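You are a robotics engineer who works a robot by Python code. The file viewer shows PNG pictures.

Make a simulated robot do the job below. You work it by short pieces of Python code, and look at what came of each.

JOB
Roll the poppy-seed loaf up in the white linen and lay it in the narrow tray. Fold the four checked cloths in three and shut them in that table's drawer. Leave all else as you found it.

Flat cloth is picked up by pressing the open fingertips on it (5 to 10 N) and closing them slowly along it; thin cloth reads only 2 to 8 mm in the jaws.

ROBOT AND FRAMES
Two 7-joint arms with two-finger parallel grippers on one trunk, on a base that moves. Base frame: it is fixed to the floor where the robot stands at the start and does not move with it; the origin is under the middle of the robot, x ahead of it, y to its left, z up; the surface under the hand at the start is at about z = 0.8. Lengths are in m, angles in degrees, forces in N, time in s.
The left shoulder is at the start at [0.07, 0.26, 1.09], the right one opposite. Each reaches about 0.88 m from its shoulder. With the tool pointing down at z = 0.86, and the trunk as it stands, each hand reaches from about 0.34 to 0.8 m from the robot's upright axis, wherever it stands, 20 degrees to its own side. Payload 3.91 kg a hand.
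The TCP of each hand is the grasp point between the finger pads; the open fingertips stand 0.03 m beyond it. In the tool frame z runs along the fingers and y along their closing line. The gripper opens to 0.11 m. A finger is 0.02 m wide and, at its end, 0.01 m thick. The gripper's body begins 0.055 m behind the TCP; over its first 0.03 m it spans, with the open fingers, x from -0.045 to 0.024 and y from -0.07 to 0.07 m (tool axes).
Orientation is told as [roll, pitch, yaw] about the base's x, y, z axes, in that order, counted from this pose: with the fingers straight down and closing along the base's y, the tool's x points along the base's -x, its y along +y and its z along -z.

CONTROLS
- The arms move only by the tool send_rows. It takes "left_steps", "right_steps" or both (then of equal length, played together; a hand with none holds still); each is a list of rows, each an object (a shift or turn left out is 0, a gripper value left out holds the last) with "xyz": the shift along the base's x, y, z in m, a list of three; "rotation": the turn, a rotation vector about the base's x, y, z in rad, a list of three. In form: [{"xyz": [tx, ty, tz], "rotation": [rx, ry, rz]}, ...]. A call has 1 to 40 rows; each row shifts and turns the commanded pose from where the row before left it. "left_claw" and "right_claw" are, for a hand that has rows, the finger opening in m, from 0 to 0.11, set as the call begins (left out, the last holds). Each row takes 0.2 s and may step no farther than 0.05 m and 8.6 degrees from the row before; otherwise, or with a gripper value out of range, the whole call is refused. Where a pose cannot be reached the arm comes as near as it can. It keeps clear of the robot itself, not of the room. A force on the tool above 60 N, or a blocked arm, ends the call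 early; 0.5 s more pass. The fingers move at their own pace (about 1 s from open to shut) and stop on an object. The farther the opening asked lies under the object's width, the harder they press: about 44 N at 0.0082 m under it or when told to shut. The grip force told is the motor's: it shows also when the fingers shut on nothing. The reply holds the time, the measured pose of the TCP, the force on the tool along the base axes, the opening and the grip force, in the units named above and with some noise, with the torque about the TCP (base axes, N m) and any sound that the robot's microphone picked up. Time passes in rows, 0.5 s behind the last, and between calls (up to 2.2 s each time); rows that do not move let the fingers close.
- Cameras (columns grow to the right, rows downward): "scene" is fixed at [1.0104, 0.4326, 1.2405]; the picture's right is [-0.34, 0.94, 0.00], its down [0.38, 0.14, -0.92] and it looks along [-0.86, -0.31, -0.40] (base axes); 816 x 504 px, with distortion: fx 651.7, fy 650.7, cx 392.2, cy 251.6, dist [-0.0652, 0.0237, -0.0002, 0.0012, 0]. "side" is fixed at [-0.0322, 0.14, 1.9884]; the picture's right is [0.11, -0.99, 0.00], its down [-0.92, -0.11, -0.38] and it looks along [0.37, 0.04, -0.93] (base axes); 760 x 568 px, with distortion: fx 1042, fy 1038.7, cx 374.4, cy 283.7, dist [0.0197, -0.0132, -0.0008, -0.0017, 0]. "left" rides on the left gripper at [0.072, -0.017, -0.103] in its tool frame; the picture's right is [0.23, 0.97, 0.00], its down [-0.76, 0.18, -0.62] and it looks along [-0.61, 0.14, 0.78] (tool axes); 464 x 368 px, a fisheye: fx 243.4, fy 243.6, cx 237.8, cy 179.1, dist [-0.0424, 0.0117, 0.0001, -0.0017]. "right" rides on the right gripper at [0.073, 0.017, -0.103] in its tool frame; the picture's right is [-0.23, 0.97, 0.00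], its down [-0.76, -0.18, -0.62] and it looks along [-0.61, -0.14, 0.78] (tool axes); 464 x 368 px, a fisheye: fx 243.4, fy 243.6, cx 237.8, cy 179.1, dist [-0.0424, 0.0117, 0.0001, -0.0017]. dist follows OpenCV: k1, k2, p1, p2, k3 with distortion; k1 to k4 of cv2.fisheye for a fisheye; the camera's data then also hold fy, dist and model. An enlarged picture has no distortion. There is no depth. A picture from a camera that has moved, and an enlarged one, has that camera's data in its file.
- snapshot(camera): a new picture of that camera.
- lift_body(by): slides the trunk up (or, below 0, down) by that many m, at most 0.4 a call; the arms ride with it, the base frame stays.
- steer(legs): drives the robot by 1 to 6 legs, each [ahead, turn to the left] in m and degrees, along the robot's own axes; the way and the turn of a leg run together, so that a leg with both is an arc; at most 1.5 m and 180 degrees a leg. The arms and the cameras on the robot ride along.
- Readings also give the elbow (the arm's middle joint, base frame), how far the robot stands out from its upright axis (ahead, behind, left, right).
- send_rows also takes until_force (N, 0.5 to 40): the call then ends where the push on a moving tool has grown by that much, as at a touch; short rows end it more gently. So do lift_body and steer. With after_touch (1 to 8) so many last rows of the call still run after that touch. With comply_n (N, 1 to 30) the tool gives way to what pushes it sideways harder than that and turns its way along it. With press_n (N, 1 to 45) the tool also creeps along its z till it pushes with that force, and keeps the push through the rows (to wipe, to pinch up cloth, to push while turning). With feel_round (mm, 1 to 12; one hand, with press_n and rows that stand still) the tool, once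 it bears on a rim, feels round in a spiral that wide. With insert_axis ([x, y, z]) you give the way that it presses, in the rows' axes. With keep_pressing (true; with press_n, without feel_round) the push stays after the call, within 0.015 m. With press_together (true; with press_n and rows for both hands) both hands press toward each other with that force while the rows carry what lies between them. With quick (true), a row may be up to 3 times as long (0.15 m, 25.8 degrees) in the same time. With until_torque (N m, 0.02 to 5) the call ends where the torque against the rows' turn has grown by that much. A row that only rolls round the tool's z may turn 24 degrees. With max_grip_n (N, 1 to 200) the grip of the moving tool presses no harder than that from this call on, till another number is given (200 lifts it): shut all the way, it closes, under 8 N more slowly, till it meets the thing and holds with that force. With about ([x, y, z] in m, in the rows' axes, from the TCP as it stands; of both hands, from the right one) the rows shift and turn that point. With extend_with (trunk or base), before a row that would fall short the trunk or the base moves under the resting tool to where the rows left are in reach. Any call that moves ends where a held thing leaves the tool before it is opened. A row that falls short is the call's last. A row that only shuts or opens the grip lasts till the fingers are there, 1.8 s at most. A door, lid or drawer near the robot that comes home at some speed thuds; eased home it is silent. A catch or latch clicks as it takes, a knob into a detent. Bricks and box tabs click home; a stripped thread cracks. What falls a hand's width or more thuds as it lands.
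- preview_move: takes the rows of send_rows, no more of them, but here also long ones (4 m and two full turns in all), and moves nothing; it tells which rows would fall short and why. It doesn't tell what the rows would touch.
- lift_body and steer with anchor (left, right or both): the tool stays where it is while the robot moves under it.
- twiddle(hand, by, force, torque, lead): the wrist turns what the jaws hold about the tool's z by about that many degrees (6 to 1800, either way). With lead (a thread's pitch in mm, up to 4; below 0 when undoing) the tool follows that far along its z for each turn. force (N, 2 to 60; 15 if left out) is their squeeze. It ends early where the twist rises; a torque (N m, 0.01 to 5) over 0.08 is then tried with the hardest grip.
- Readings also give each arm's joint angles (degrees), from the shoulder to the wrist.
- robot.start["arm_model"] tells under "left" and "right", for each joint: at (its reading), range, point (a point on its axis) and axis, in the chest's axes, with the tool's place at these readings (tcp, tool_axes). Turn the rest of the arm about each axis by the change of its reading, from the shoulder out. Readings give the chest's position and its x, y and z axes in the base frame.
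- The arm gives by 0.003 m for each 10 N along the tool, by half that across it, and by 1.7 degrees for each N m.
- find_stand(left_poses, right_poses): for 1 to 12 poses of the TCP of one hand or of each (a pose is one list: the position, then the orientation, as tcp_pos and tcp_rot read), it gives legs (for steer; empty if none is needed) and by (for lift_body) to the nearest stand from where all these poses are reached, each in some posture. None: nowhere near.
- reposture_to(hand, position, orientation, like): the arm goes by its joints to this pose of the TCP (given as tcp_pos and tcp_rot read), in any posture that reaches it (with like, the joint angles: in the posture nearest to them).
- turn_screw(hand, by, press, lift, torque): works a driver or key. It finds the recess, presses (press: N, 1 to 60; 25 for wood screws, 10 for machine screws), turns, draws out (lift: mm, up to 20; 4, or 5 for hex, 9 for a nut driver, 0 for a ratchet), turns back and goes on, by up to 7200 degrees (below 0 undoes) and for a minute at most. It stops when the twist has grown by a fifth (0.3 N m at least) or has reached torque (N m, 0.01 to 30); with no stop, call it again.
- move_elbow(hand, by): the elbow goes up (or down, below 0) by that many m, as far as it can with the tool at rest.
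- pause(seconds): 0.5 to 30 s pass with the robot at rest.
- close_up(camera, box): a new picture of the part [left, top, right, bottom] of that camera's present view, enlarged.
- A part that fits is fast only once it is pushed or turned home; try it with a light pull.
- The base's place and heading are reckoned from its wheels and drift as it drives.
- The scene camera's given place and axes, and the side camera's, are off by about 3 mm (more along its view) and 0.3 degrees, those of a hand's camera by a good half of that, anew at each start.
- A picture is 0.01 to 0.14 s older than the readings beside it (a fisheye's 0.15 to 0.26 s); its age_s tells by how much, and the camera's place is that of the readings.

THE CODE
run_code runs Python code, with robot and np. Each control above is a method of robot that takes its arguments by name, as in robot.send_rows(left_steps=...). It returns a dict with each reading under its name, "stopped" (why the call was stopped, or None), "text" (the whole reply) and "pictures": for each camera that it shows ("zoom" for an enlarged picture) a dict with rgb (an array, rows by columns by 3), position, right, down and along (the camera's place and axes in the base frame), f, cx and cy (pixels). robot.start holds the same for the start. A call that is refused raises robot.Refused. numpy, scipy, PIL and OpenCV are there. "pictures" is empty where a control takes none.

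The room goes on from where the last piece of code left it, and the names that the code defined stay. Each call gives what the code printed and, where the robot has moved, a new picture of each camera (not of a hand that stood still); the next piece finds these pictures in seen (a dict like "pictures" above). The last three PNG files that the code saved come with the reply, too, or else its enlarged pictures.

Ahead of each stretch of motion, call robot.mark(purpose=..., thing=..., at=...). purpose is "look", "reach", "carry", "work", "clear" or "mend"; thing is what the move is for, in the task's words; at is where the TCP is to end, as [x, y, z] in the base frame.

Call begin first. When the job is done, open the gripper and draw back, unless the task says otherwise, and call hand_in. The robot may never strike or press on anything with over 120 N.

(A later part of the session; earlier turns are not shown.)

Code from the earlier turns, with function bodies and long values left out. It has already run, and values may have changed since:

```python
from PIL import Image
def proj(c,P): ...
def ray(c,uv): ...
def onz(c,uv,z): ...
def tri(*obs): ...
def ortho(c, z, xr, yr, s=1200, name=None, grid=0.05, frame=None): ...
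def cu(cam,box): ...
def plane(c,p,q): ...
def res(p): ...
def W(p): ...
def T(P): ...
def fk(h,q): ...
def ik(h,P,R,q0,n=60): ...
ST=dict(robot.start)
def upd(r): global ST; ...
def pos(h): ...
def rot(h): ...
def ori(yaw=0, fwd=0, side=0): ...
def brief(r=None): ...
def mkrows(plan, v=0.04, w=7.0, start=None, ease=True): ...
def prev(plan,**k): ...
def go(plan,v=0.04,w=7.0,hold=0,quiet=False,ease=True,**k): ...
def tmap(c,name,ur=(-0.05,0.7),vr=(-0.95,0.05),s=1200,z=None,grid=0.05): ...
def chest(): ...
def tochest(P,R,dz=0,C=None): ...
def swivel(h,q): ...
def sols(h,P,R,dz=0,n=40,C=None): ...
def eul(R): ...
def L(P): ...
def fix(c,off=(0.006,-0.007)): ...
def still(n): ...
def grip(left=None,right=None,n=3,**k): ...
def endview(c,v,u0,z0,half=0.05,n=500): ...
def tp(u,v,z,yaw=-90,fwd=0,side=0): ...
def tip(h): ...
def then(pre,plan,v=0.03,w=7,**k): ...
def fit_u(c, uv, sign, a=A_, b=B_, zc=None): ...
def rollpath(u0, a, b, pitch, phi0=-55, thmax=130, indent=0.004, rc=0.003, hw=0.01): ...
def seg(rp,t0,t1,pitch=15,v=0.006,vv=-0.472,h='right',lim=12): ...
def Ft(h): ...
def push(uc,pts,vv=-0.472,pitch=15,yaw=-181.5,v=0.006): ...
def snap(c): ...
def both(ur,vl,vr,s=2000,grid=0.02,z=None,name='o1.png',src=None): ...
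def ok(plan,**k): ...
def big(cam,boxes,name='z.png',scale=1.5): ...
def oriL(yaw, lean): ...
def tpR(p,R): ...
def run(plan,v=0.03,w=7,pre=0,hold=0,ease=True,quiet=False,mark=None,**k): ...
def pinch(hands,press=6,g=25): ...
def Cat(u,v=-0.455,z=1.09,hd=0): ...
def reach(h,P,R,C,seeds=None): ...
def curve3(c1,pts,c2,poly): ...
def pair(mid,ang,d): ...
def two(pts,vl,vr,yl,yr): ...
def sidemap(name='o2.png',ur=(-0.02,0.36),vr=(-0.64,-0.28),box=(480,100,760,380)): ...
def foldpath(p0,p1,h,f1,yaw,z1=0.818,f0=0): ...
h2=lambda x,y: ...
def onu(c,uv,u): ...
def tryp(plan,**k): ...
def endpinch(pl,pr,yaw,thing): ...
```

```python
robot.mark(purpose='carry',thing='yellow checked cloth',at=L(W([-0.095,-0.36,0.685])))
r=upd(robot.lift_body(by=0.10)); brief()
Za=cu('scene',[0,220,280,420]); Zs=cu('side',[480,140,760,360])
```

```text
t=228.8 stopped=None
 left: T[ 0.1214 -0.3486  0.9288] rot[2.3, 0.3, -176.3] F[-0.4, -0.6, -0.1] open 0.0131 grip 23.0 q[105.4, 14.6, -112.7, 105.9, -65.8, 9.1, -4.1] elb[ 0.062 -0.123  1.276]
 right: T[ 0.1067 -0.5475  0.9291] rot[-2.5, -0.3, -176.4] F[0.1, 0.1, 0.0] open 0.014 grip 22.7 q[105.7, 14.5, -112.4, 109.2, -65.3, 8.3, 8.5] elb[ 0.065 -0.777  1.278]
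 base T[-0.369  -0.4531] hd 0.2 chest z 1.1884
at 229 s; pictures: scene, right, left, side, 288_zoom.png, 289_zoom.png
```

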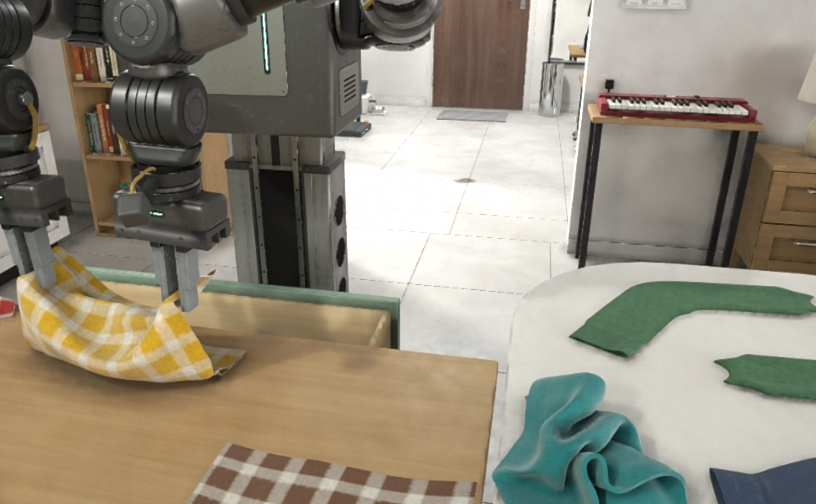

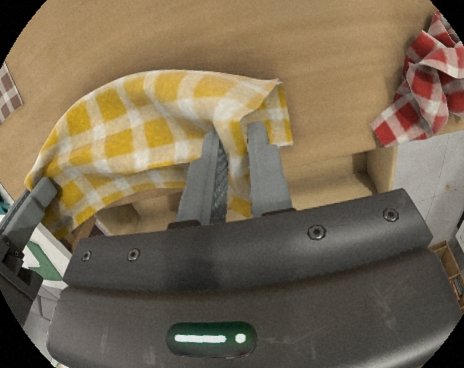

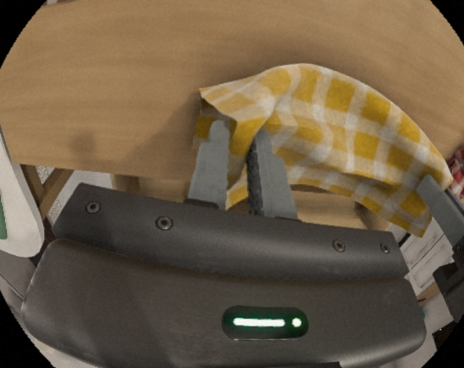

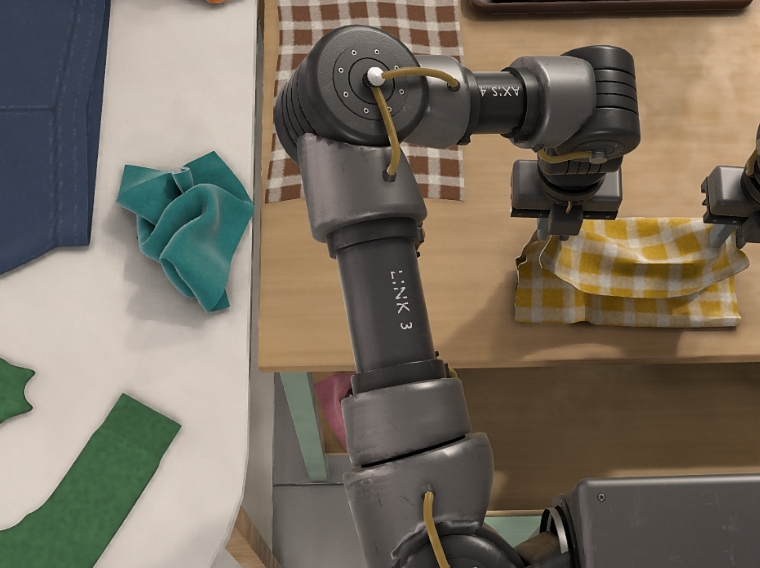

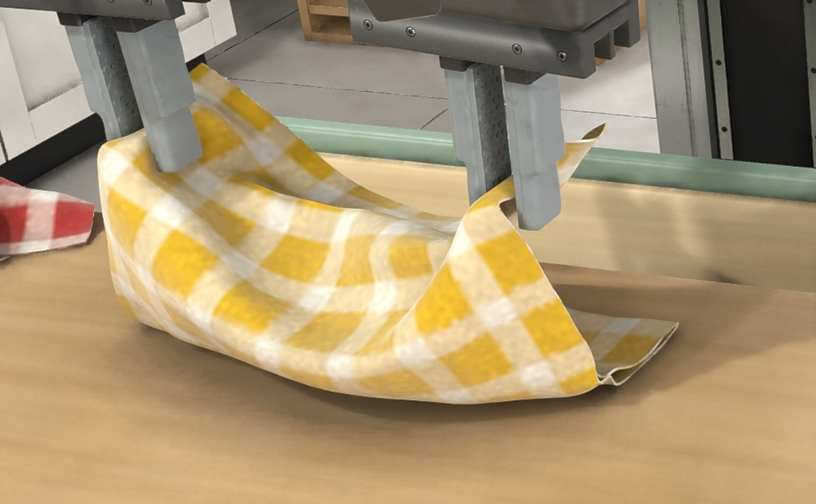

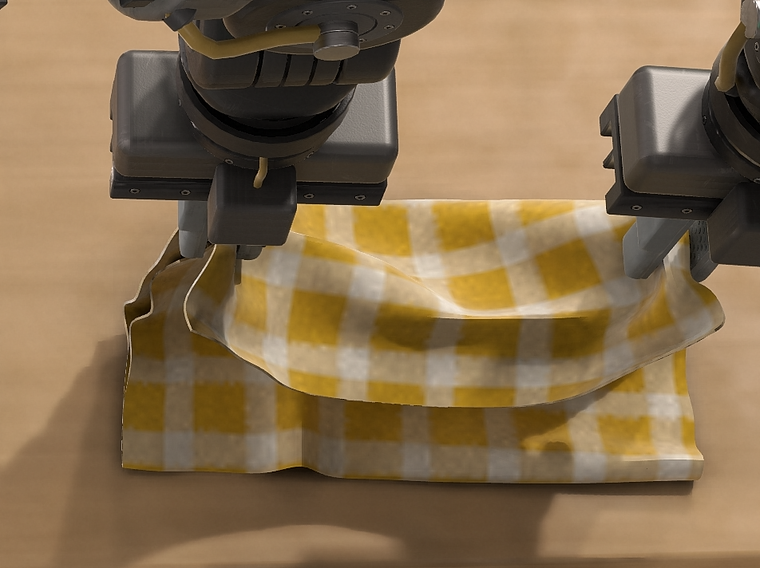

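```python
Zl=cu('left',[195,90,295,190]); Zr=cu('right',[185,90,285,190]); Za=cu('scene',[130,250,230,330])
Image.fromarray(np.hstack([Zl['rgb'],Zr['rgb']])).save('z1.png'); Image.fromarray(Za['rgb']).save('z2.png')
robot.mark(purpose='mend',thing='yellow checked cloth',at=L(pos('left')))
grip(0.0,0.0,n=3,max_grip_n=200)
Zl=cu('left',[195,90,295,190]); Zr=cu('right',[185,90,285,190]); Image.fromarray(np.hstack([Zl['rgb'],Zr['rgb']])).save('z3.png')
```

```text
t=230.0 stopped=None
 left: T[ 0.1213 -0.3485  0.9289] rot[2.3, 0.3, -176.2] F[-0.4, -0.7, -0.1] open 0.0113 grip 44.3 q[105.4, 14.6, -112.7, 105.9, -65.7, 9.1, -4.1] elb[ 0.062 -0.123  1.276]
 right: T[ 0.1064 -0.5474  0.9295] rot[-2.5, -0.3, -176.4] F[0.1, 0.2, 0.1] open 0.0128 grip 44.0 q[105.7, 14.5, -112.3, 109.2, -65.3, 8.4, 8.6] elb[ 0.065 -0.777  1.278]
 base T[-0.369  -0.4531] hd 0.2 chest z 1.1884
at 230 s; pictures: scene, side, z1.png, z2.png, z3.png
```

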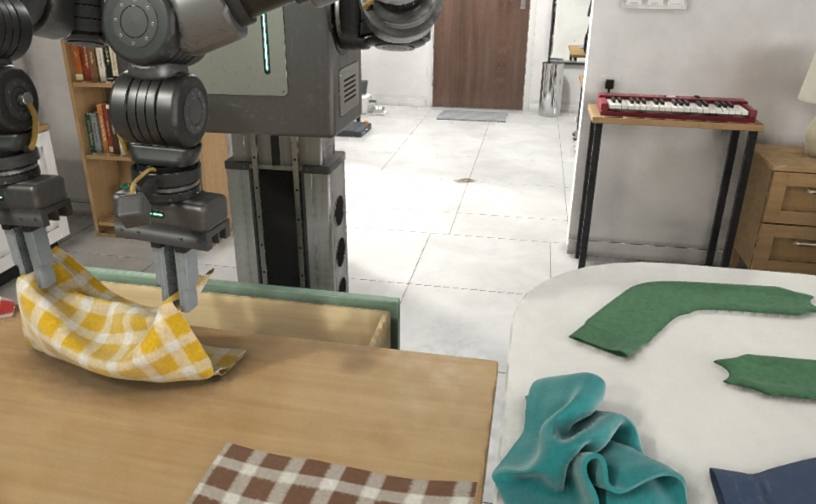

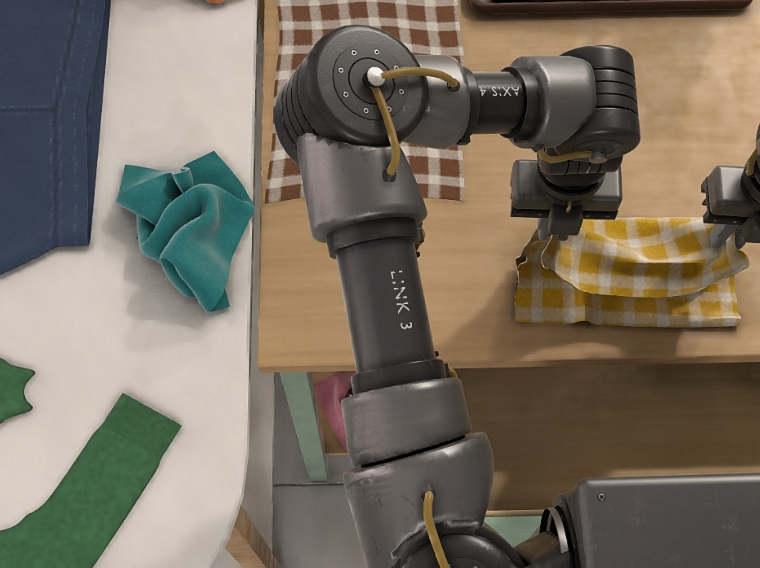

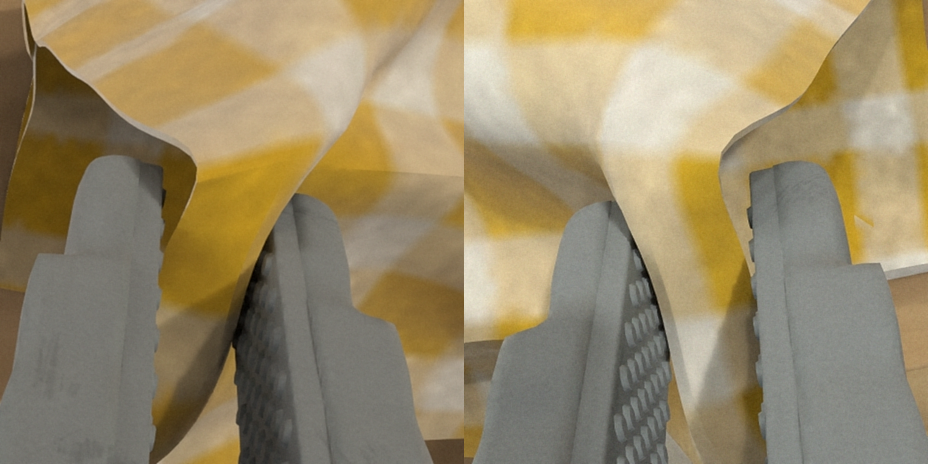

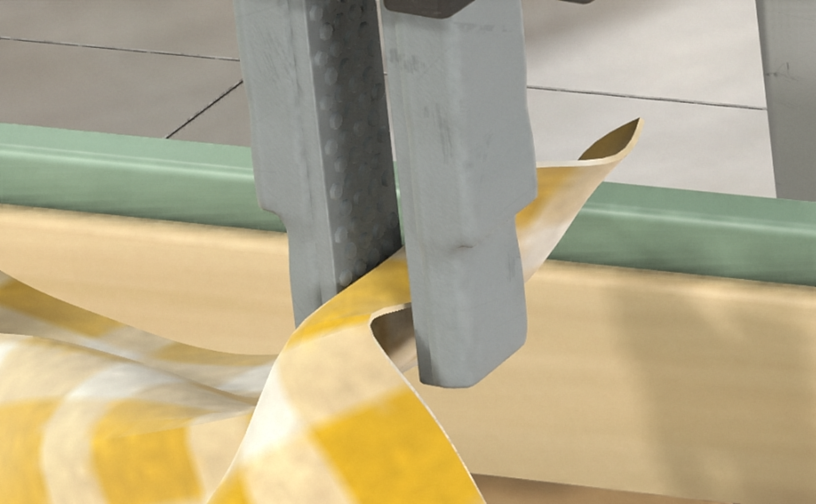

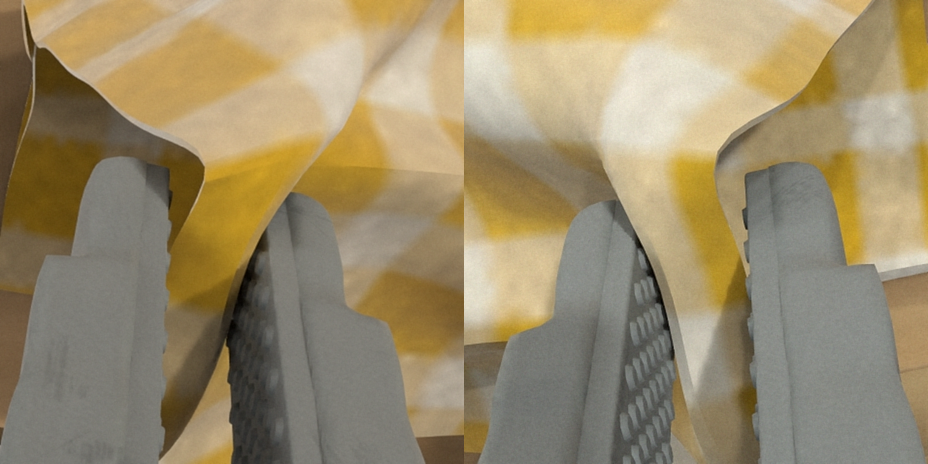

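```python
plan={'left':[tp(0.115,-0.349,1.0,-182,0,-2),tp(0.11,-0.349,1.10,-180,5,0),tp(0.11,-0.349,1.185,-180,10,0)],'right':[tp(0.108,-0.556,1.0,178,0,2),tp(0.11,-0.559,1.10,180,5,0),tp(0.11,-0.559,1.185,180,10,0)]}
r=run(plan,v=0.03,mark=('mend','yellow checked cloth'),hold=3)
if r: Za=cu('scene',[0,0,260,400]); Zs=cu('side',[480,60,760,360])
```

```text
t=233.3 left: tip[ 0.1098 -0.3489  1.1851] F[-0.4 -0.7  0. ] open 0.0113 grip 43.7 q[ 144   13 -111  104  -69   39    0]
 t=233.3 right: tip[ 0.1097 -0.5588  1.1852] F[0.3 0.2 0.1] open 0.0128 grip 44.1 q[ 145   14 -113  105  -68   39    1]
at 233 s; pictures: scene, right, left, side, 300_zoom.png, 301_zoom.png
```

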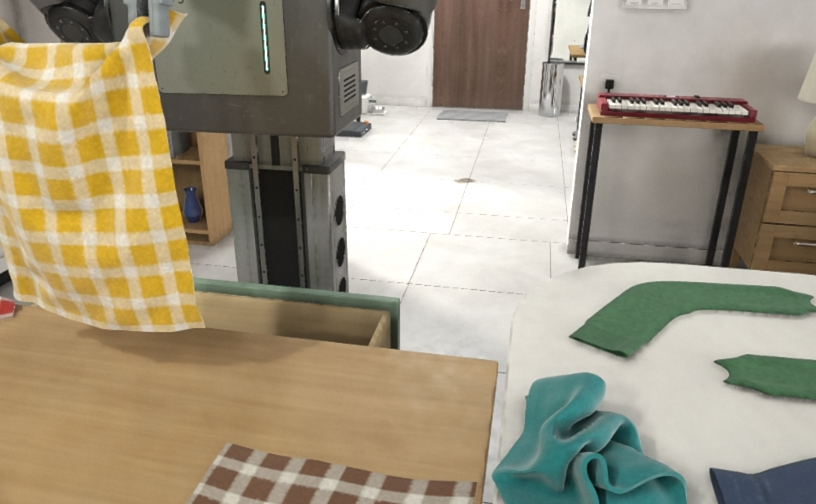

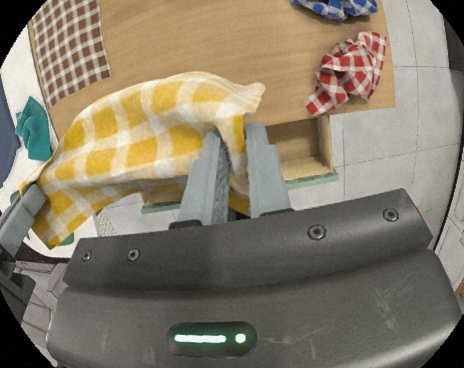

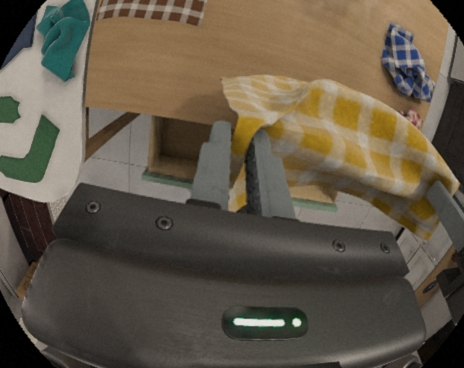

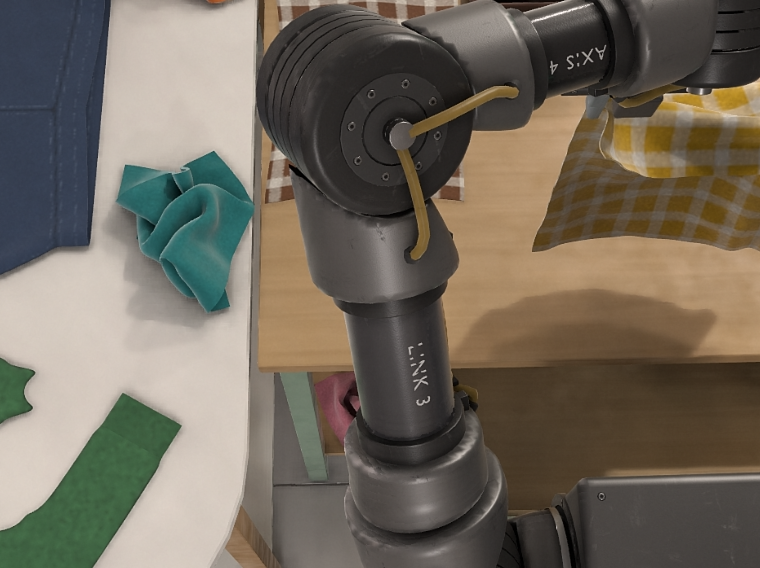

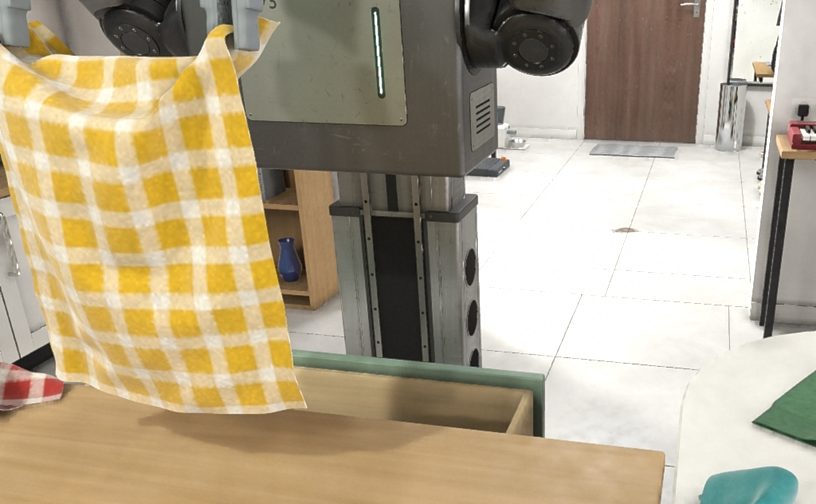

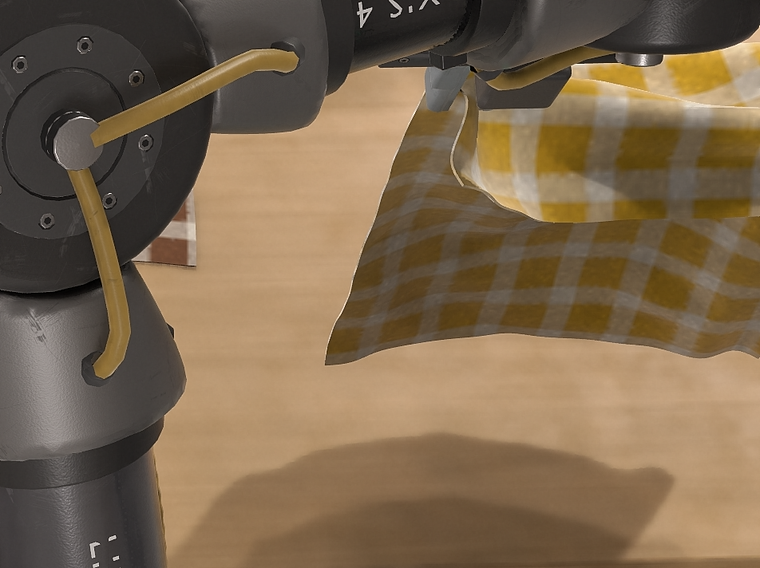

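```python
p,e=tri((fix(Zs),(325,365)),(fix(Za),(306,407))); print('left low',T(p),e)
E=curve3(fix(Za),[(260,413),(190,413),(130,400),(90,385)],fix(Zs),[(325,365),(400,343),(480,333),(560,339),(640,349),(720,356),(760,356)])
print('right low',onu(fix(Za),(58,380),0.12))
robot.mark(purpose='carry',thing='yellow checked cloth',at=L(W([-0.05,-0.349,1.21])))
r=upd(robot.steer(legs=[[-0.155,0]])); brief()
```

```text
left low [ 0.1106 -0.3345  0.8686] [0.0002, 0.0002]
(260, 413) [ 0.1234 -0.3739  0.8647] [0.0003, 0.0003]
(190, 413) [ 0.1326 -0.4407  0.8618] [0.0003, 0.0003]
(130, 400) [ 0.1228 -0.5119  0.862 ] [0.0003, 0.0003]
(90, 385) [ 0.1134 -0.5614  0.8675] [0.0003, 0.0003]
right low [ 0.12   -0.5907  0.8733]
t=235.4 stopped=None
 left: T[-0.0549 -0.3494  1.216 ] rot[0.1, 10.0, -171.9] F[-0.6, -0.7, 0.3] open 0.0113 grip 43.9 q[143.8, 13.2, -111.3, 104.2, -69.0, 38.8, -0.2] elb[-0.227 -0.132  1.485]
 right: T[-0.0549 -0.5586  1.2157] rot[0.1, 10.2, -171.9] F[0.5, 0.2, -0.3] open 0.0128 grip 44.4 q[144.8, 14.0, -112.7, 105.4, -68.0, 38.8, 0.6] elb[-0.228 -0.775  1.487]
 base T[-0.5271 -0.4509] hd 0.3 chest z 1.1887
at 235 s; pictures: scene, right, left, side
```

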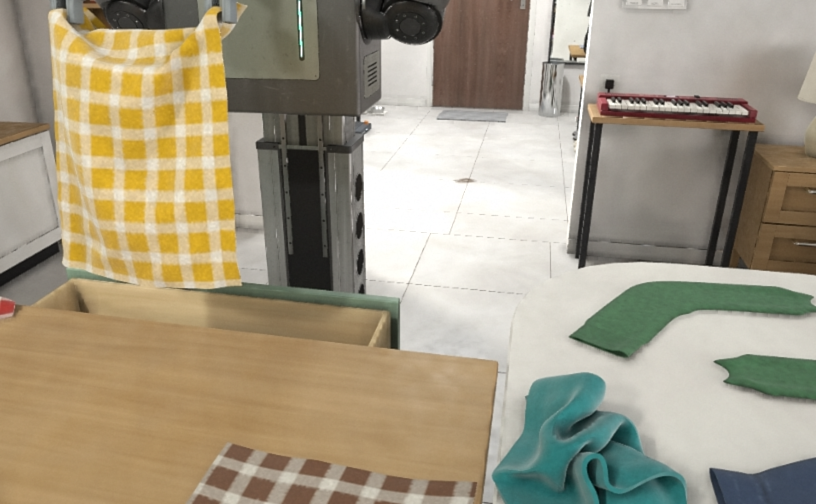

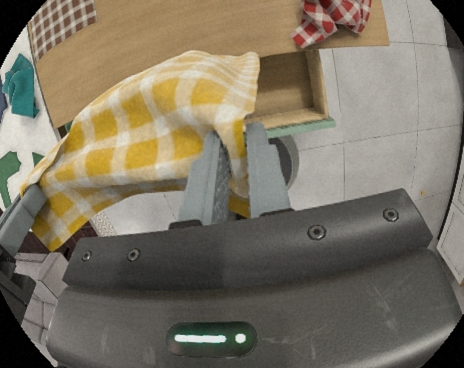

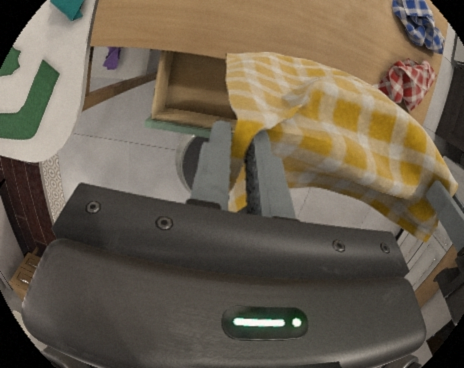

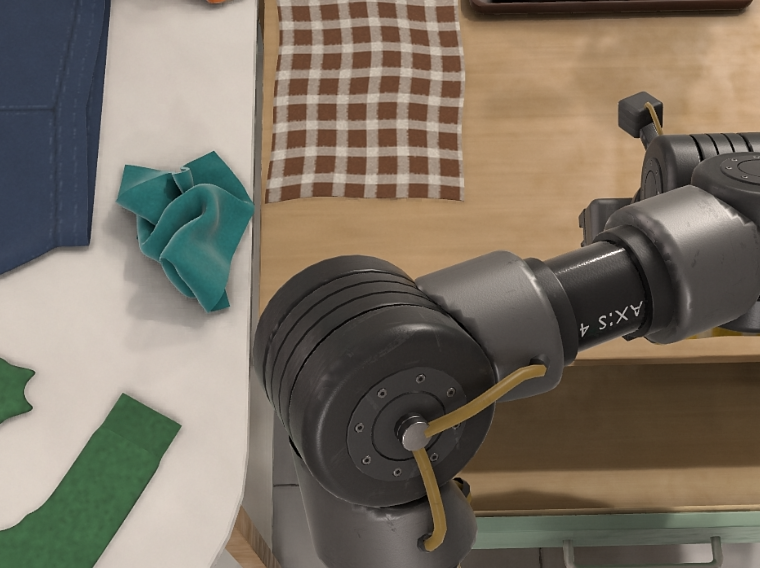

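```python
VL,VR=-0.352,-0.563
plan=two([(-0.042,1.08,10),(-0.034,0.975,10),(-0.058,0.955,10),(-0.088,0.928,10),(-0.135,0.882,10)],VL,VR,-180,180)
r=run(plan,v=[0.035,0.03,0.012,0.012,0.012],mark=('work','yellow checked cloth'))
def dmap(z=0.647,name='o1.png',s=2400):
    src={'left':snap('left'),'right':snap('right')}
    both((-0.2,0.06),(-0.55,-0.28),(-0.64,-0.37),s=s,z=z,src=src,name=name)
if r: dmap(); Zs=cu('side',[480,300,760,560])
```

```text
t=242.3 left: tip[-0.1337 -0.3522  0.881 ] F[-0.7 -0.7  0.2] open 0.0113 grip 43.8 q[ 112    5 -121  133  -59  -11   31]
 t=242.3 right: tip[-0.1327 -0.5631  0.8815] F[ 0.3 -0.1  0.2] open 0.0128 grip 44.0 q[ 112    6 -123  134  -59  -12   31]
at 243 s; pictures: scene, right, left, side, o1.png
```

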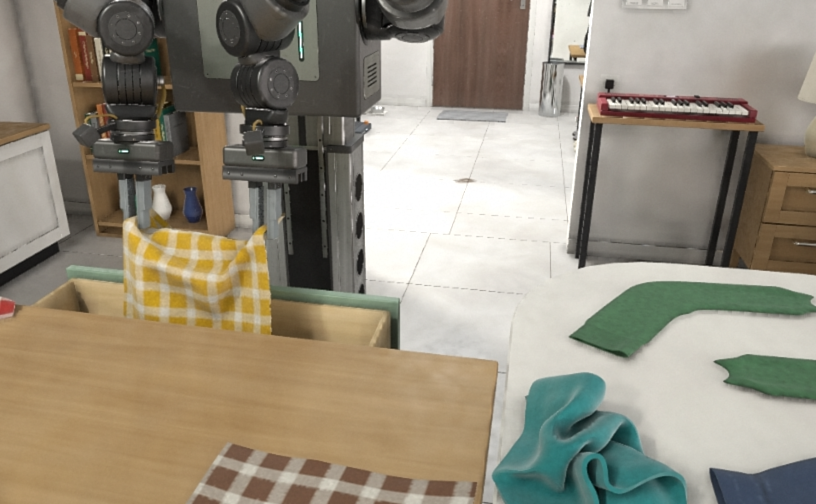

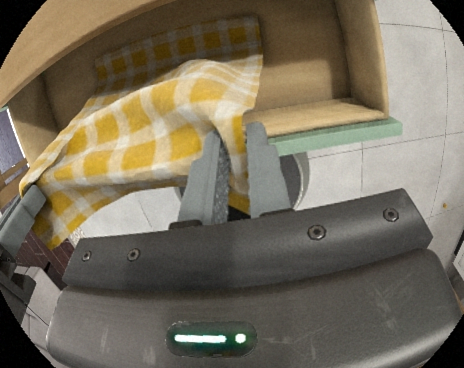

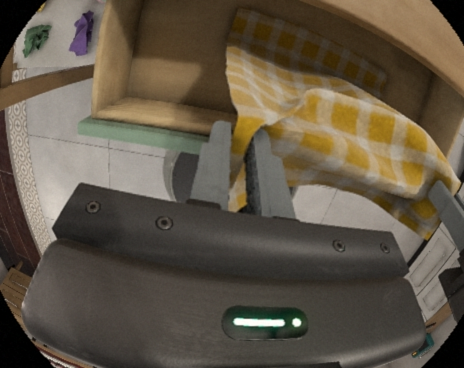

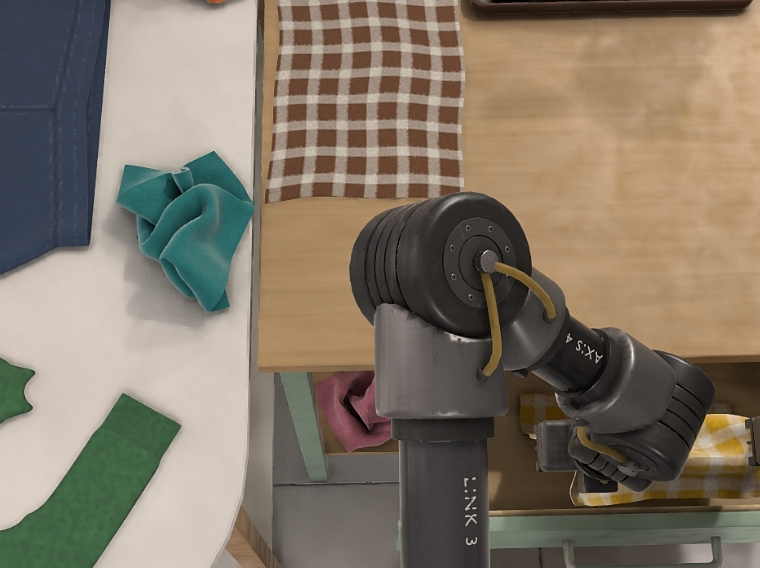

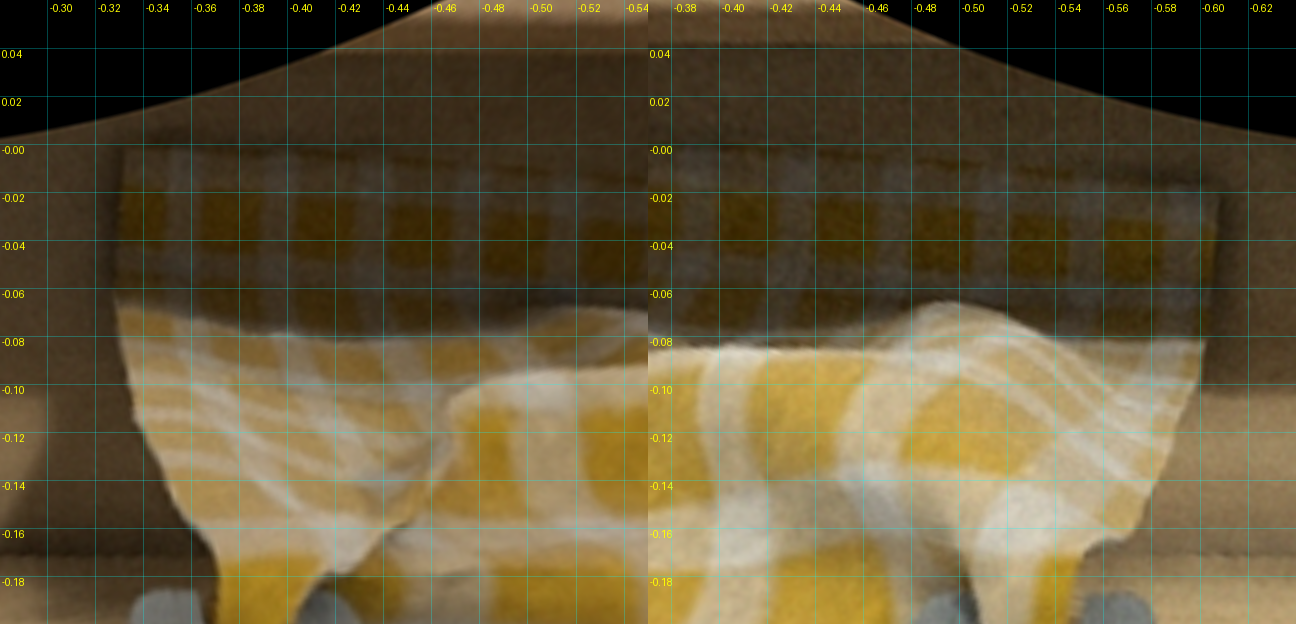

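```python
p,e=tri((seen['left'],(238,8)),(seen['right'],(96,60))); print('corner',T(p),e)
pts=[(-0.150,0.858,10,0.2,0),(-0.146,0.832,10,0.5,0),(-0.112,0.80,10,1,-0.004),(-0.074,0.762,10,1,-0.008),(-0.056,0.732,12,1,-0.010),(-0.066,0.708,12,1,-0.009),(-0.086,0.690,10,1,-0.007)]
plan={'left':[tp(u+0.006*k,VL+dv,z,-180-3*k,f) for u,z,f,k,dv in pts],'right':[tp(u-0.006*k,VR+dv,z,180-3*k,f) for u,z,f,k,dv in pts]}
r=run(plan,v=0.011,mark=('work','yellow checked cloth'))
if r: dmap(z=0.665); Zs=cu('side',[480,300,760,560]); Image.fromarray(Zs['rgb']).save('z1.png')
```

```text
corner [-0.0035 -0.3323  0.6531] [0.0002, 0.0002]
 t=247.8 left: tip[-0.0799 -0.359   0.6899] F[-0.6 -0.4 -0.4] open 0.0113 grip 44.3 q[  82    6 -126  102  -56  -25    0]
 t=247.8 right: tip[-0.0927 -0.57    0.6896] F[ 0.4 -0.1  0.2] open 0.0128 grip 43.9 q[  80   12 -124  107  -57  -29    5]
at 248 s; pictures: scene, right, left, side, o1.png, z1.png
```

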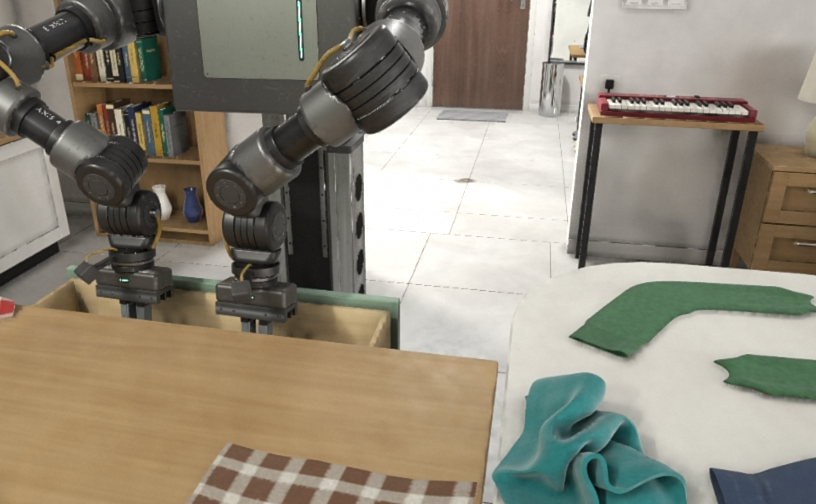

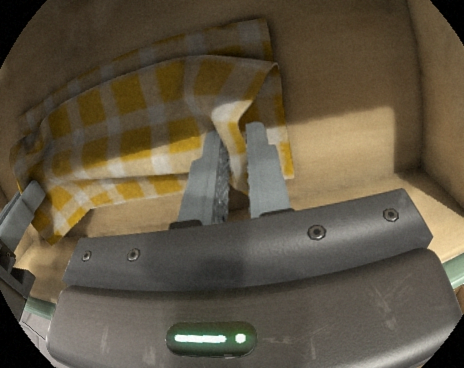

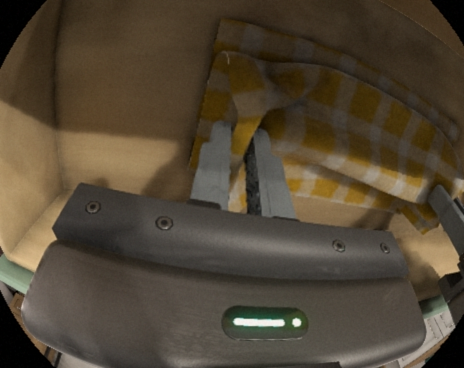

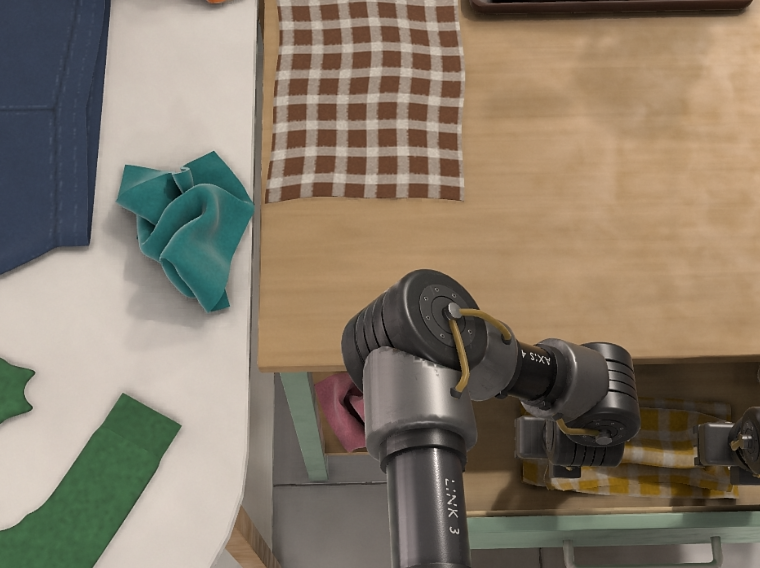

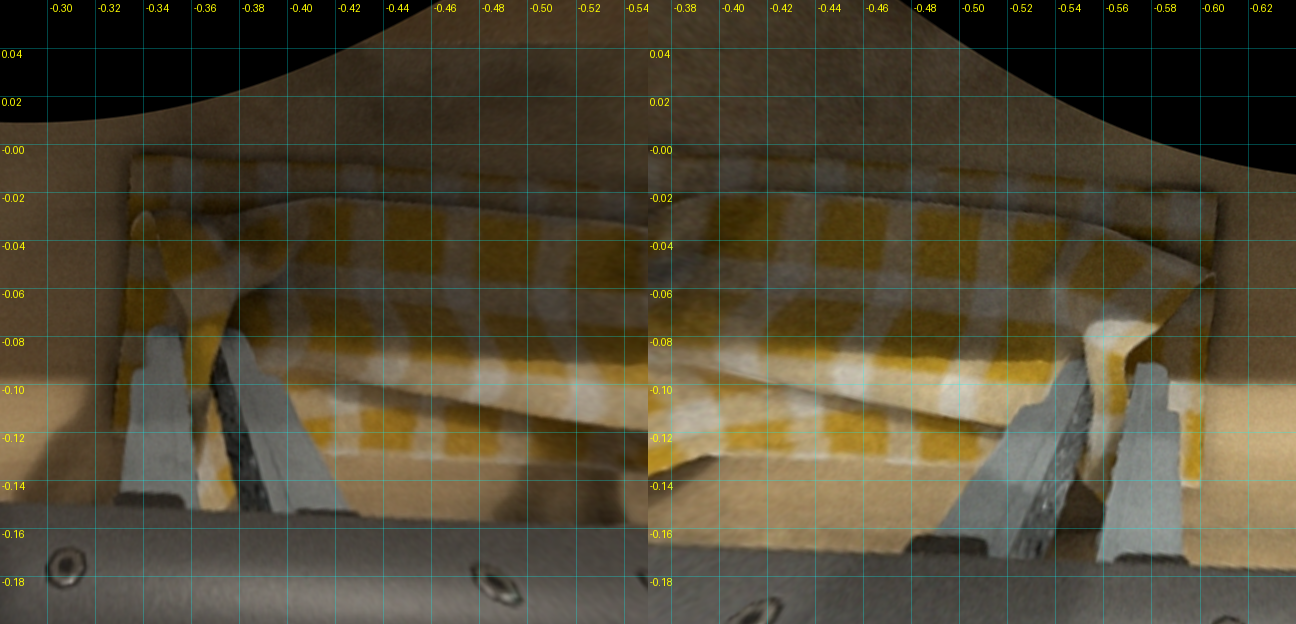

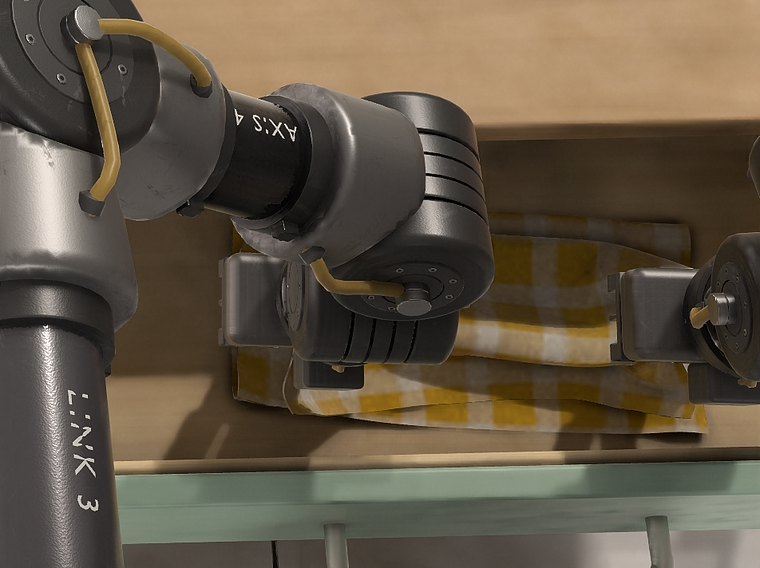

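```python
def bright(z,g=0.6): return (255*(z['rgb']/255.)**g).astype(np.uint8)
Zl=cu('left',[170,10,460,260]); Zr=cu('right',[10,10,310,260])
Image.fromarray(np.hstack([bright(Zl),bright(Zr)])).resize((1670,835),Image.LANCZOS).save('z1.png')
Zs=cu('side',[510,380,750,520]); Image.fromarray(bright(Zs)).resize((1140,852),Image.LANCZOS).save('z2.png')
```

```text
at 248 s; pictures: z1.png, z2.png
```

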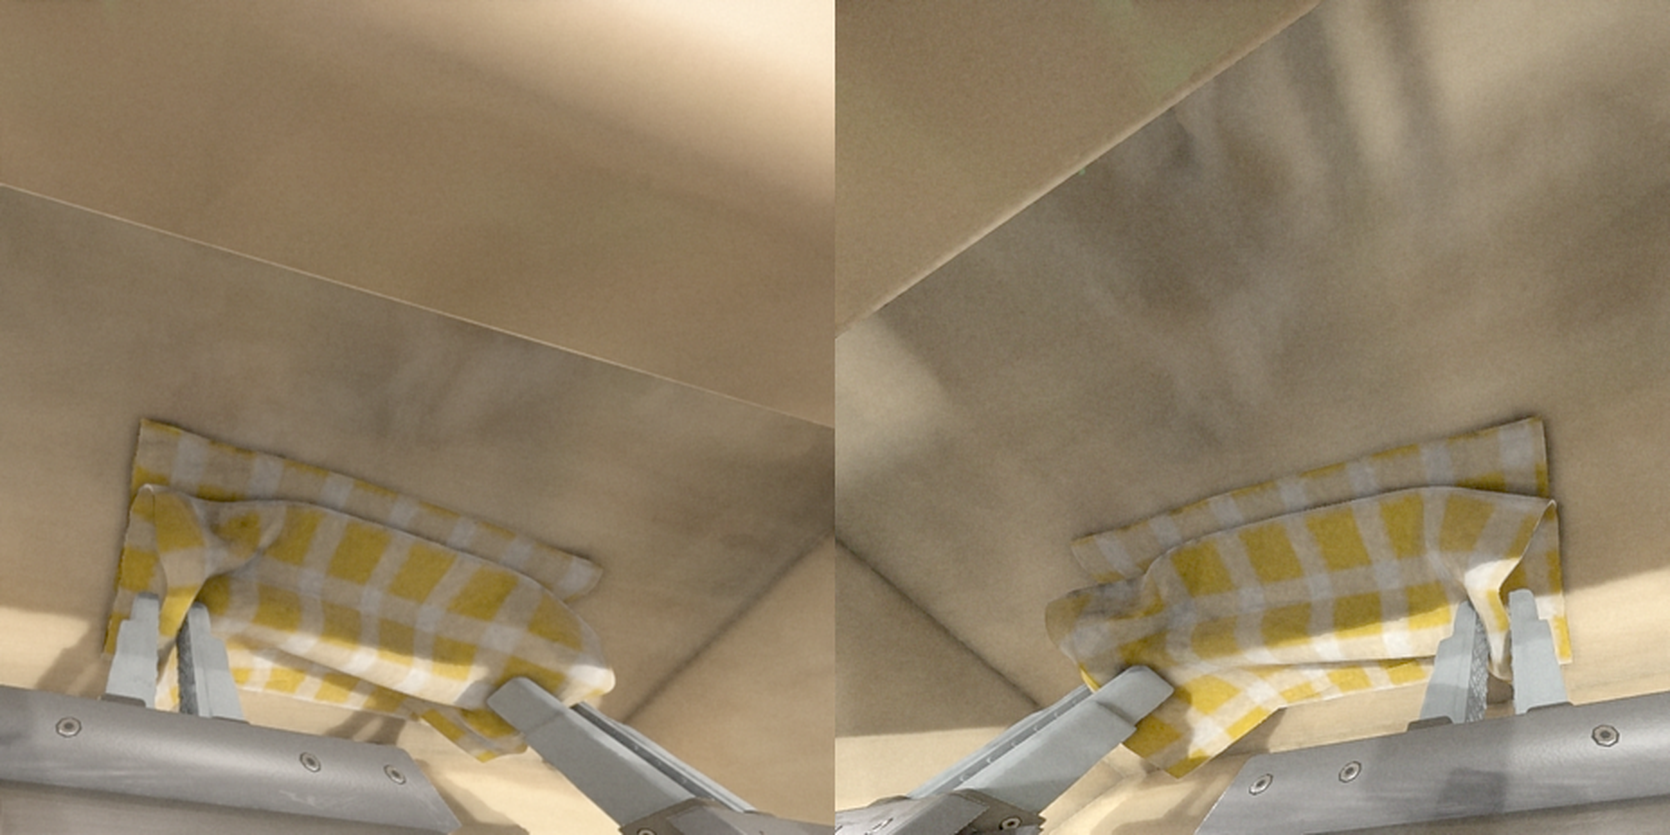

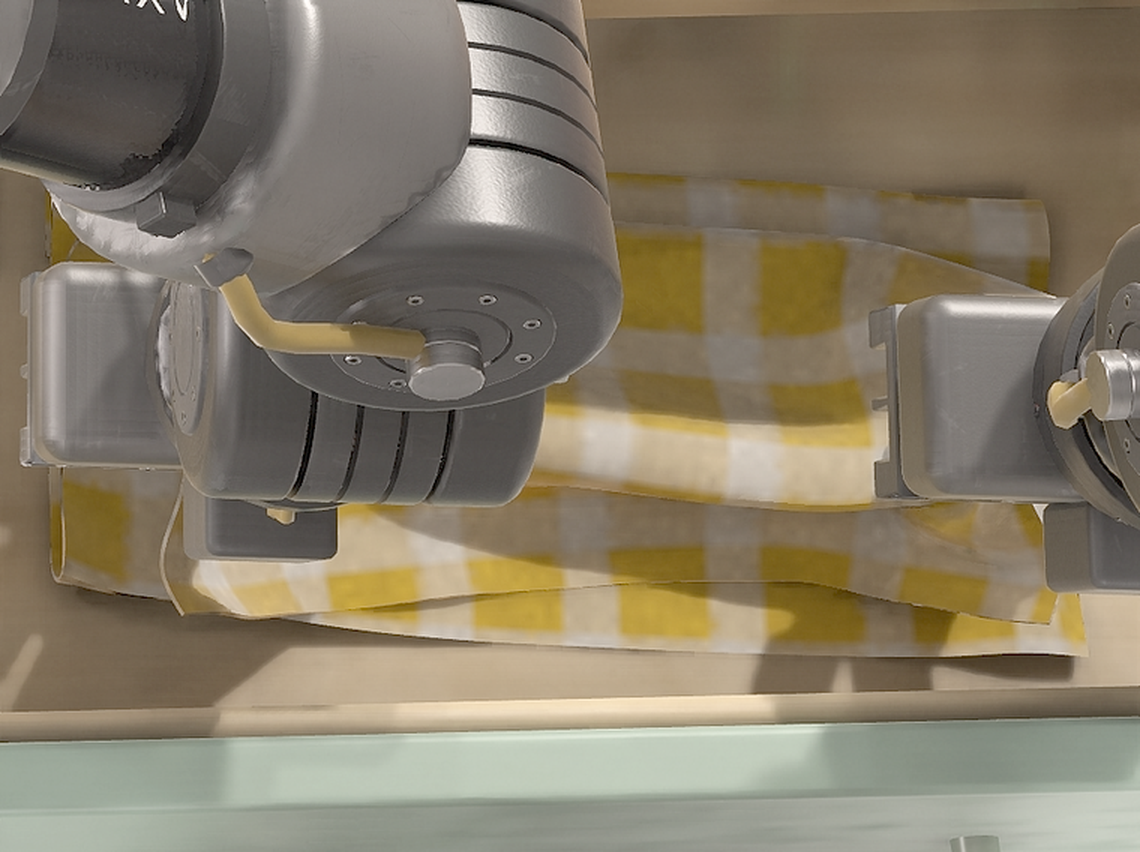

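```python
plan={'left':[tp(-0.073,-0.358,0.680,-183,10),tp(-0.072,-0.357,0.670,-183,8)],'right':[tp(-0.085,-0.571,0.680,177,10),tp(-0.084,-0.572,0.670,177,8)]}
r=run(plan,v=0.006,mark=('work','yellow checked cloth'))
plan={'left':[tp(-0.073,-0.347,0.675,-183,8),tp(-0.078,-0.332,0.70,-183,8),tp(-0.10,-0.325,0.78,-183,5),tp(-0.115,-0.325,0.86,-183,0)],'right':[tp(-0.085,-0.582,0.675,177,8),tp(-0.09,-0.597,0.70,177,8),tp(-0.105,-0.605,0.78,177,5),tp(-0.115,-0.61,0.86,177,0)]}
r=run(plan,v=[0.005,0.012,0.03,0.035],pre=1,mark=('clear','yellow checked cloth'),left_claw=0.04,right_claw=0.04)
def dview(boxl=(150,0,400,160),boxr=(60,0,310,160),z=0.662):
    global Zl,Zr
    Zl=cu('left',boxl); Zr=cu('right',boxr)
    Image.fromarray(np.hstack([bright(Zl),bright(Zr)])).resize((1670,835),Image.LANCZOS).save('z1.png')
    src={'left':dict(Zl,rgb=bright(Zl)),'right':dict(Zr,rgb=bright(Zr))}
    both((-0.19,0.04),(-0.62,-0.29),(-0.64,-0.31),s=2400,z=z,src=src)
dview()
```

```text
t=249.4 left: tip[-0.0718 -0.3565  0.6701] F[-0.4 -0.4  0.2] open 0.0113 grip 44.2 q[  80    7 -127   96  -53  -22   -5]
 t=249.4 right: tip[-0.0834 -0.5718  0.6699] F[ 0.3 -0.   0.4] open 0.0128 grip 44.2 q[  78   12 -124  101  -55  -26    0]
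 t=252.6 left: tip[-0.1149 -0.3251  0.8604] F[-0.  -0.2  0. ] open 0.0403 grip 0.1 q[ 102   16 -115  123  -66   -1   11]
 t=252.6 right: tip[-0.1156 -0.6101  0.8604] F[0.1 0.2 0.1] open 0.0398 grip 0.1 q[ 102   21 -116  126  -66   -3   15]
at 253 s; pictures: scene, right, left, side, z1.png, o1.png
```

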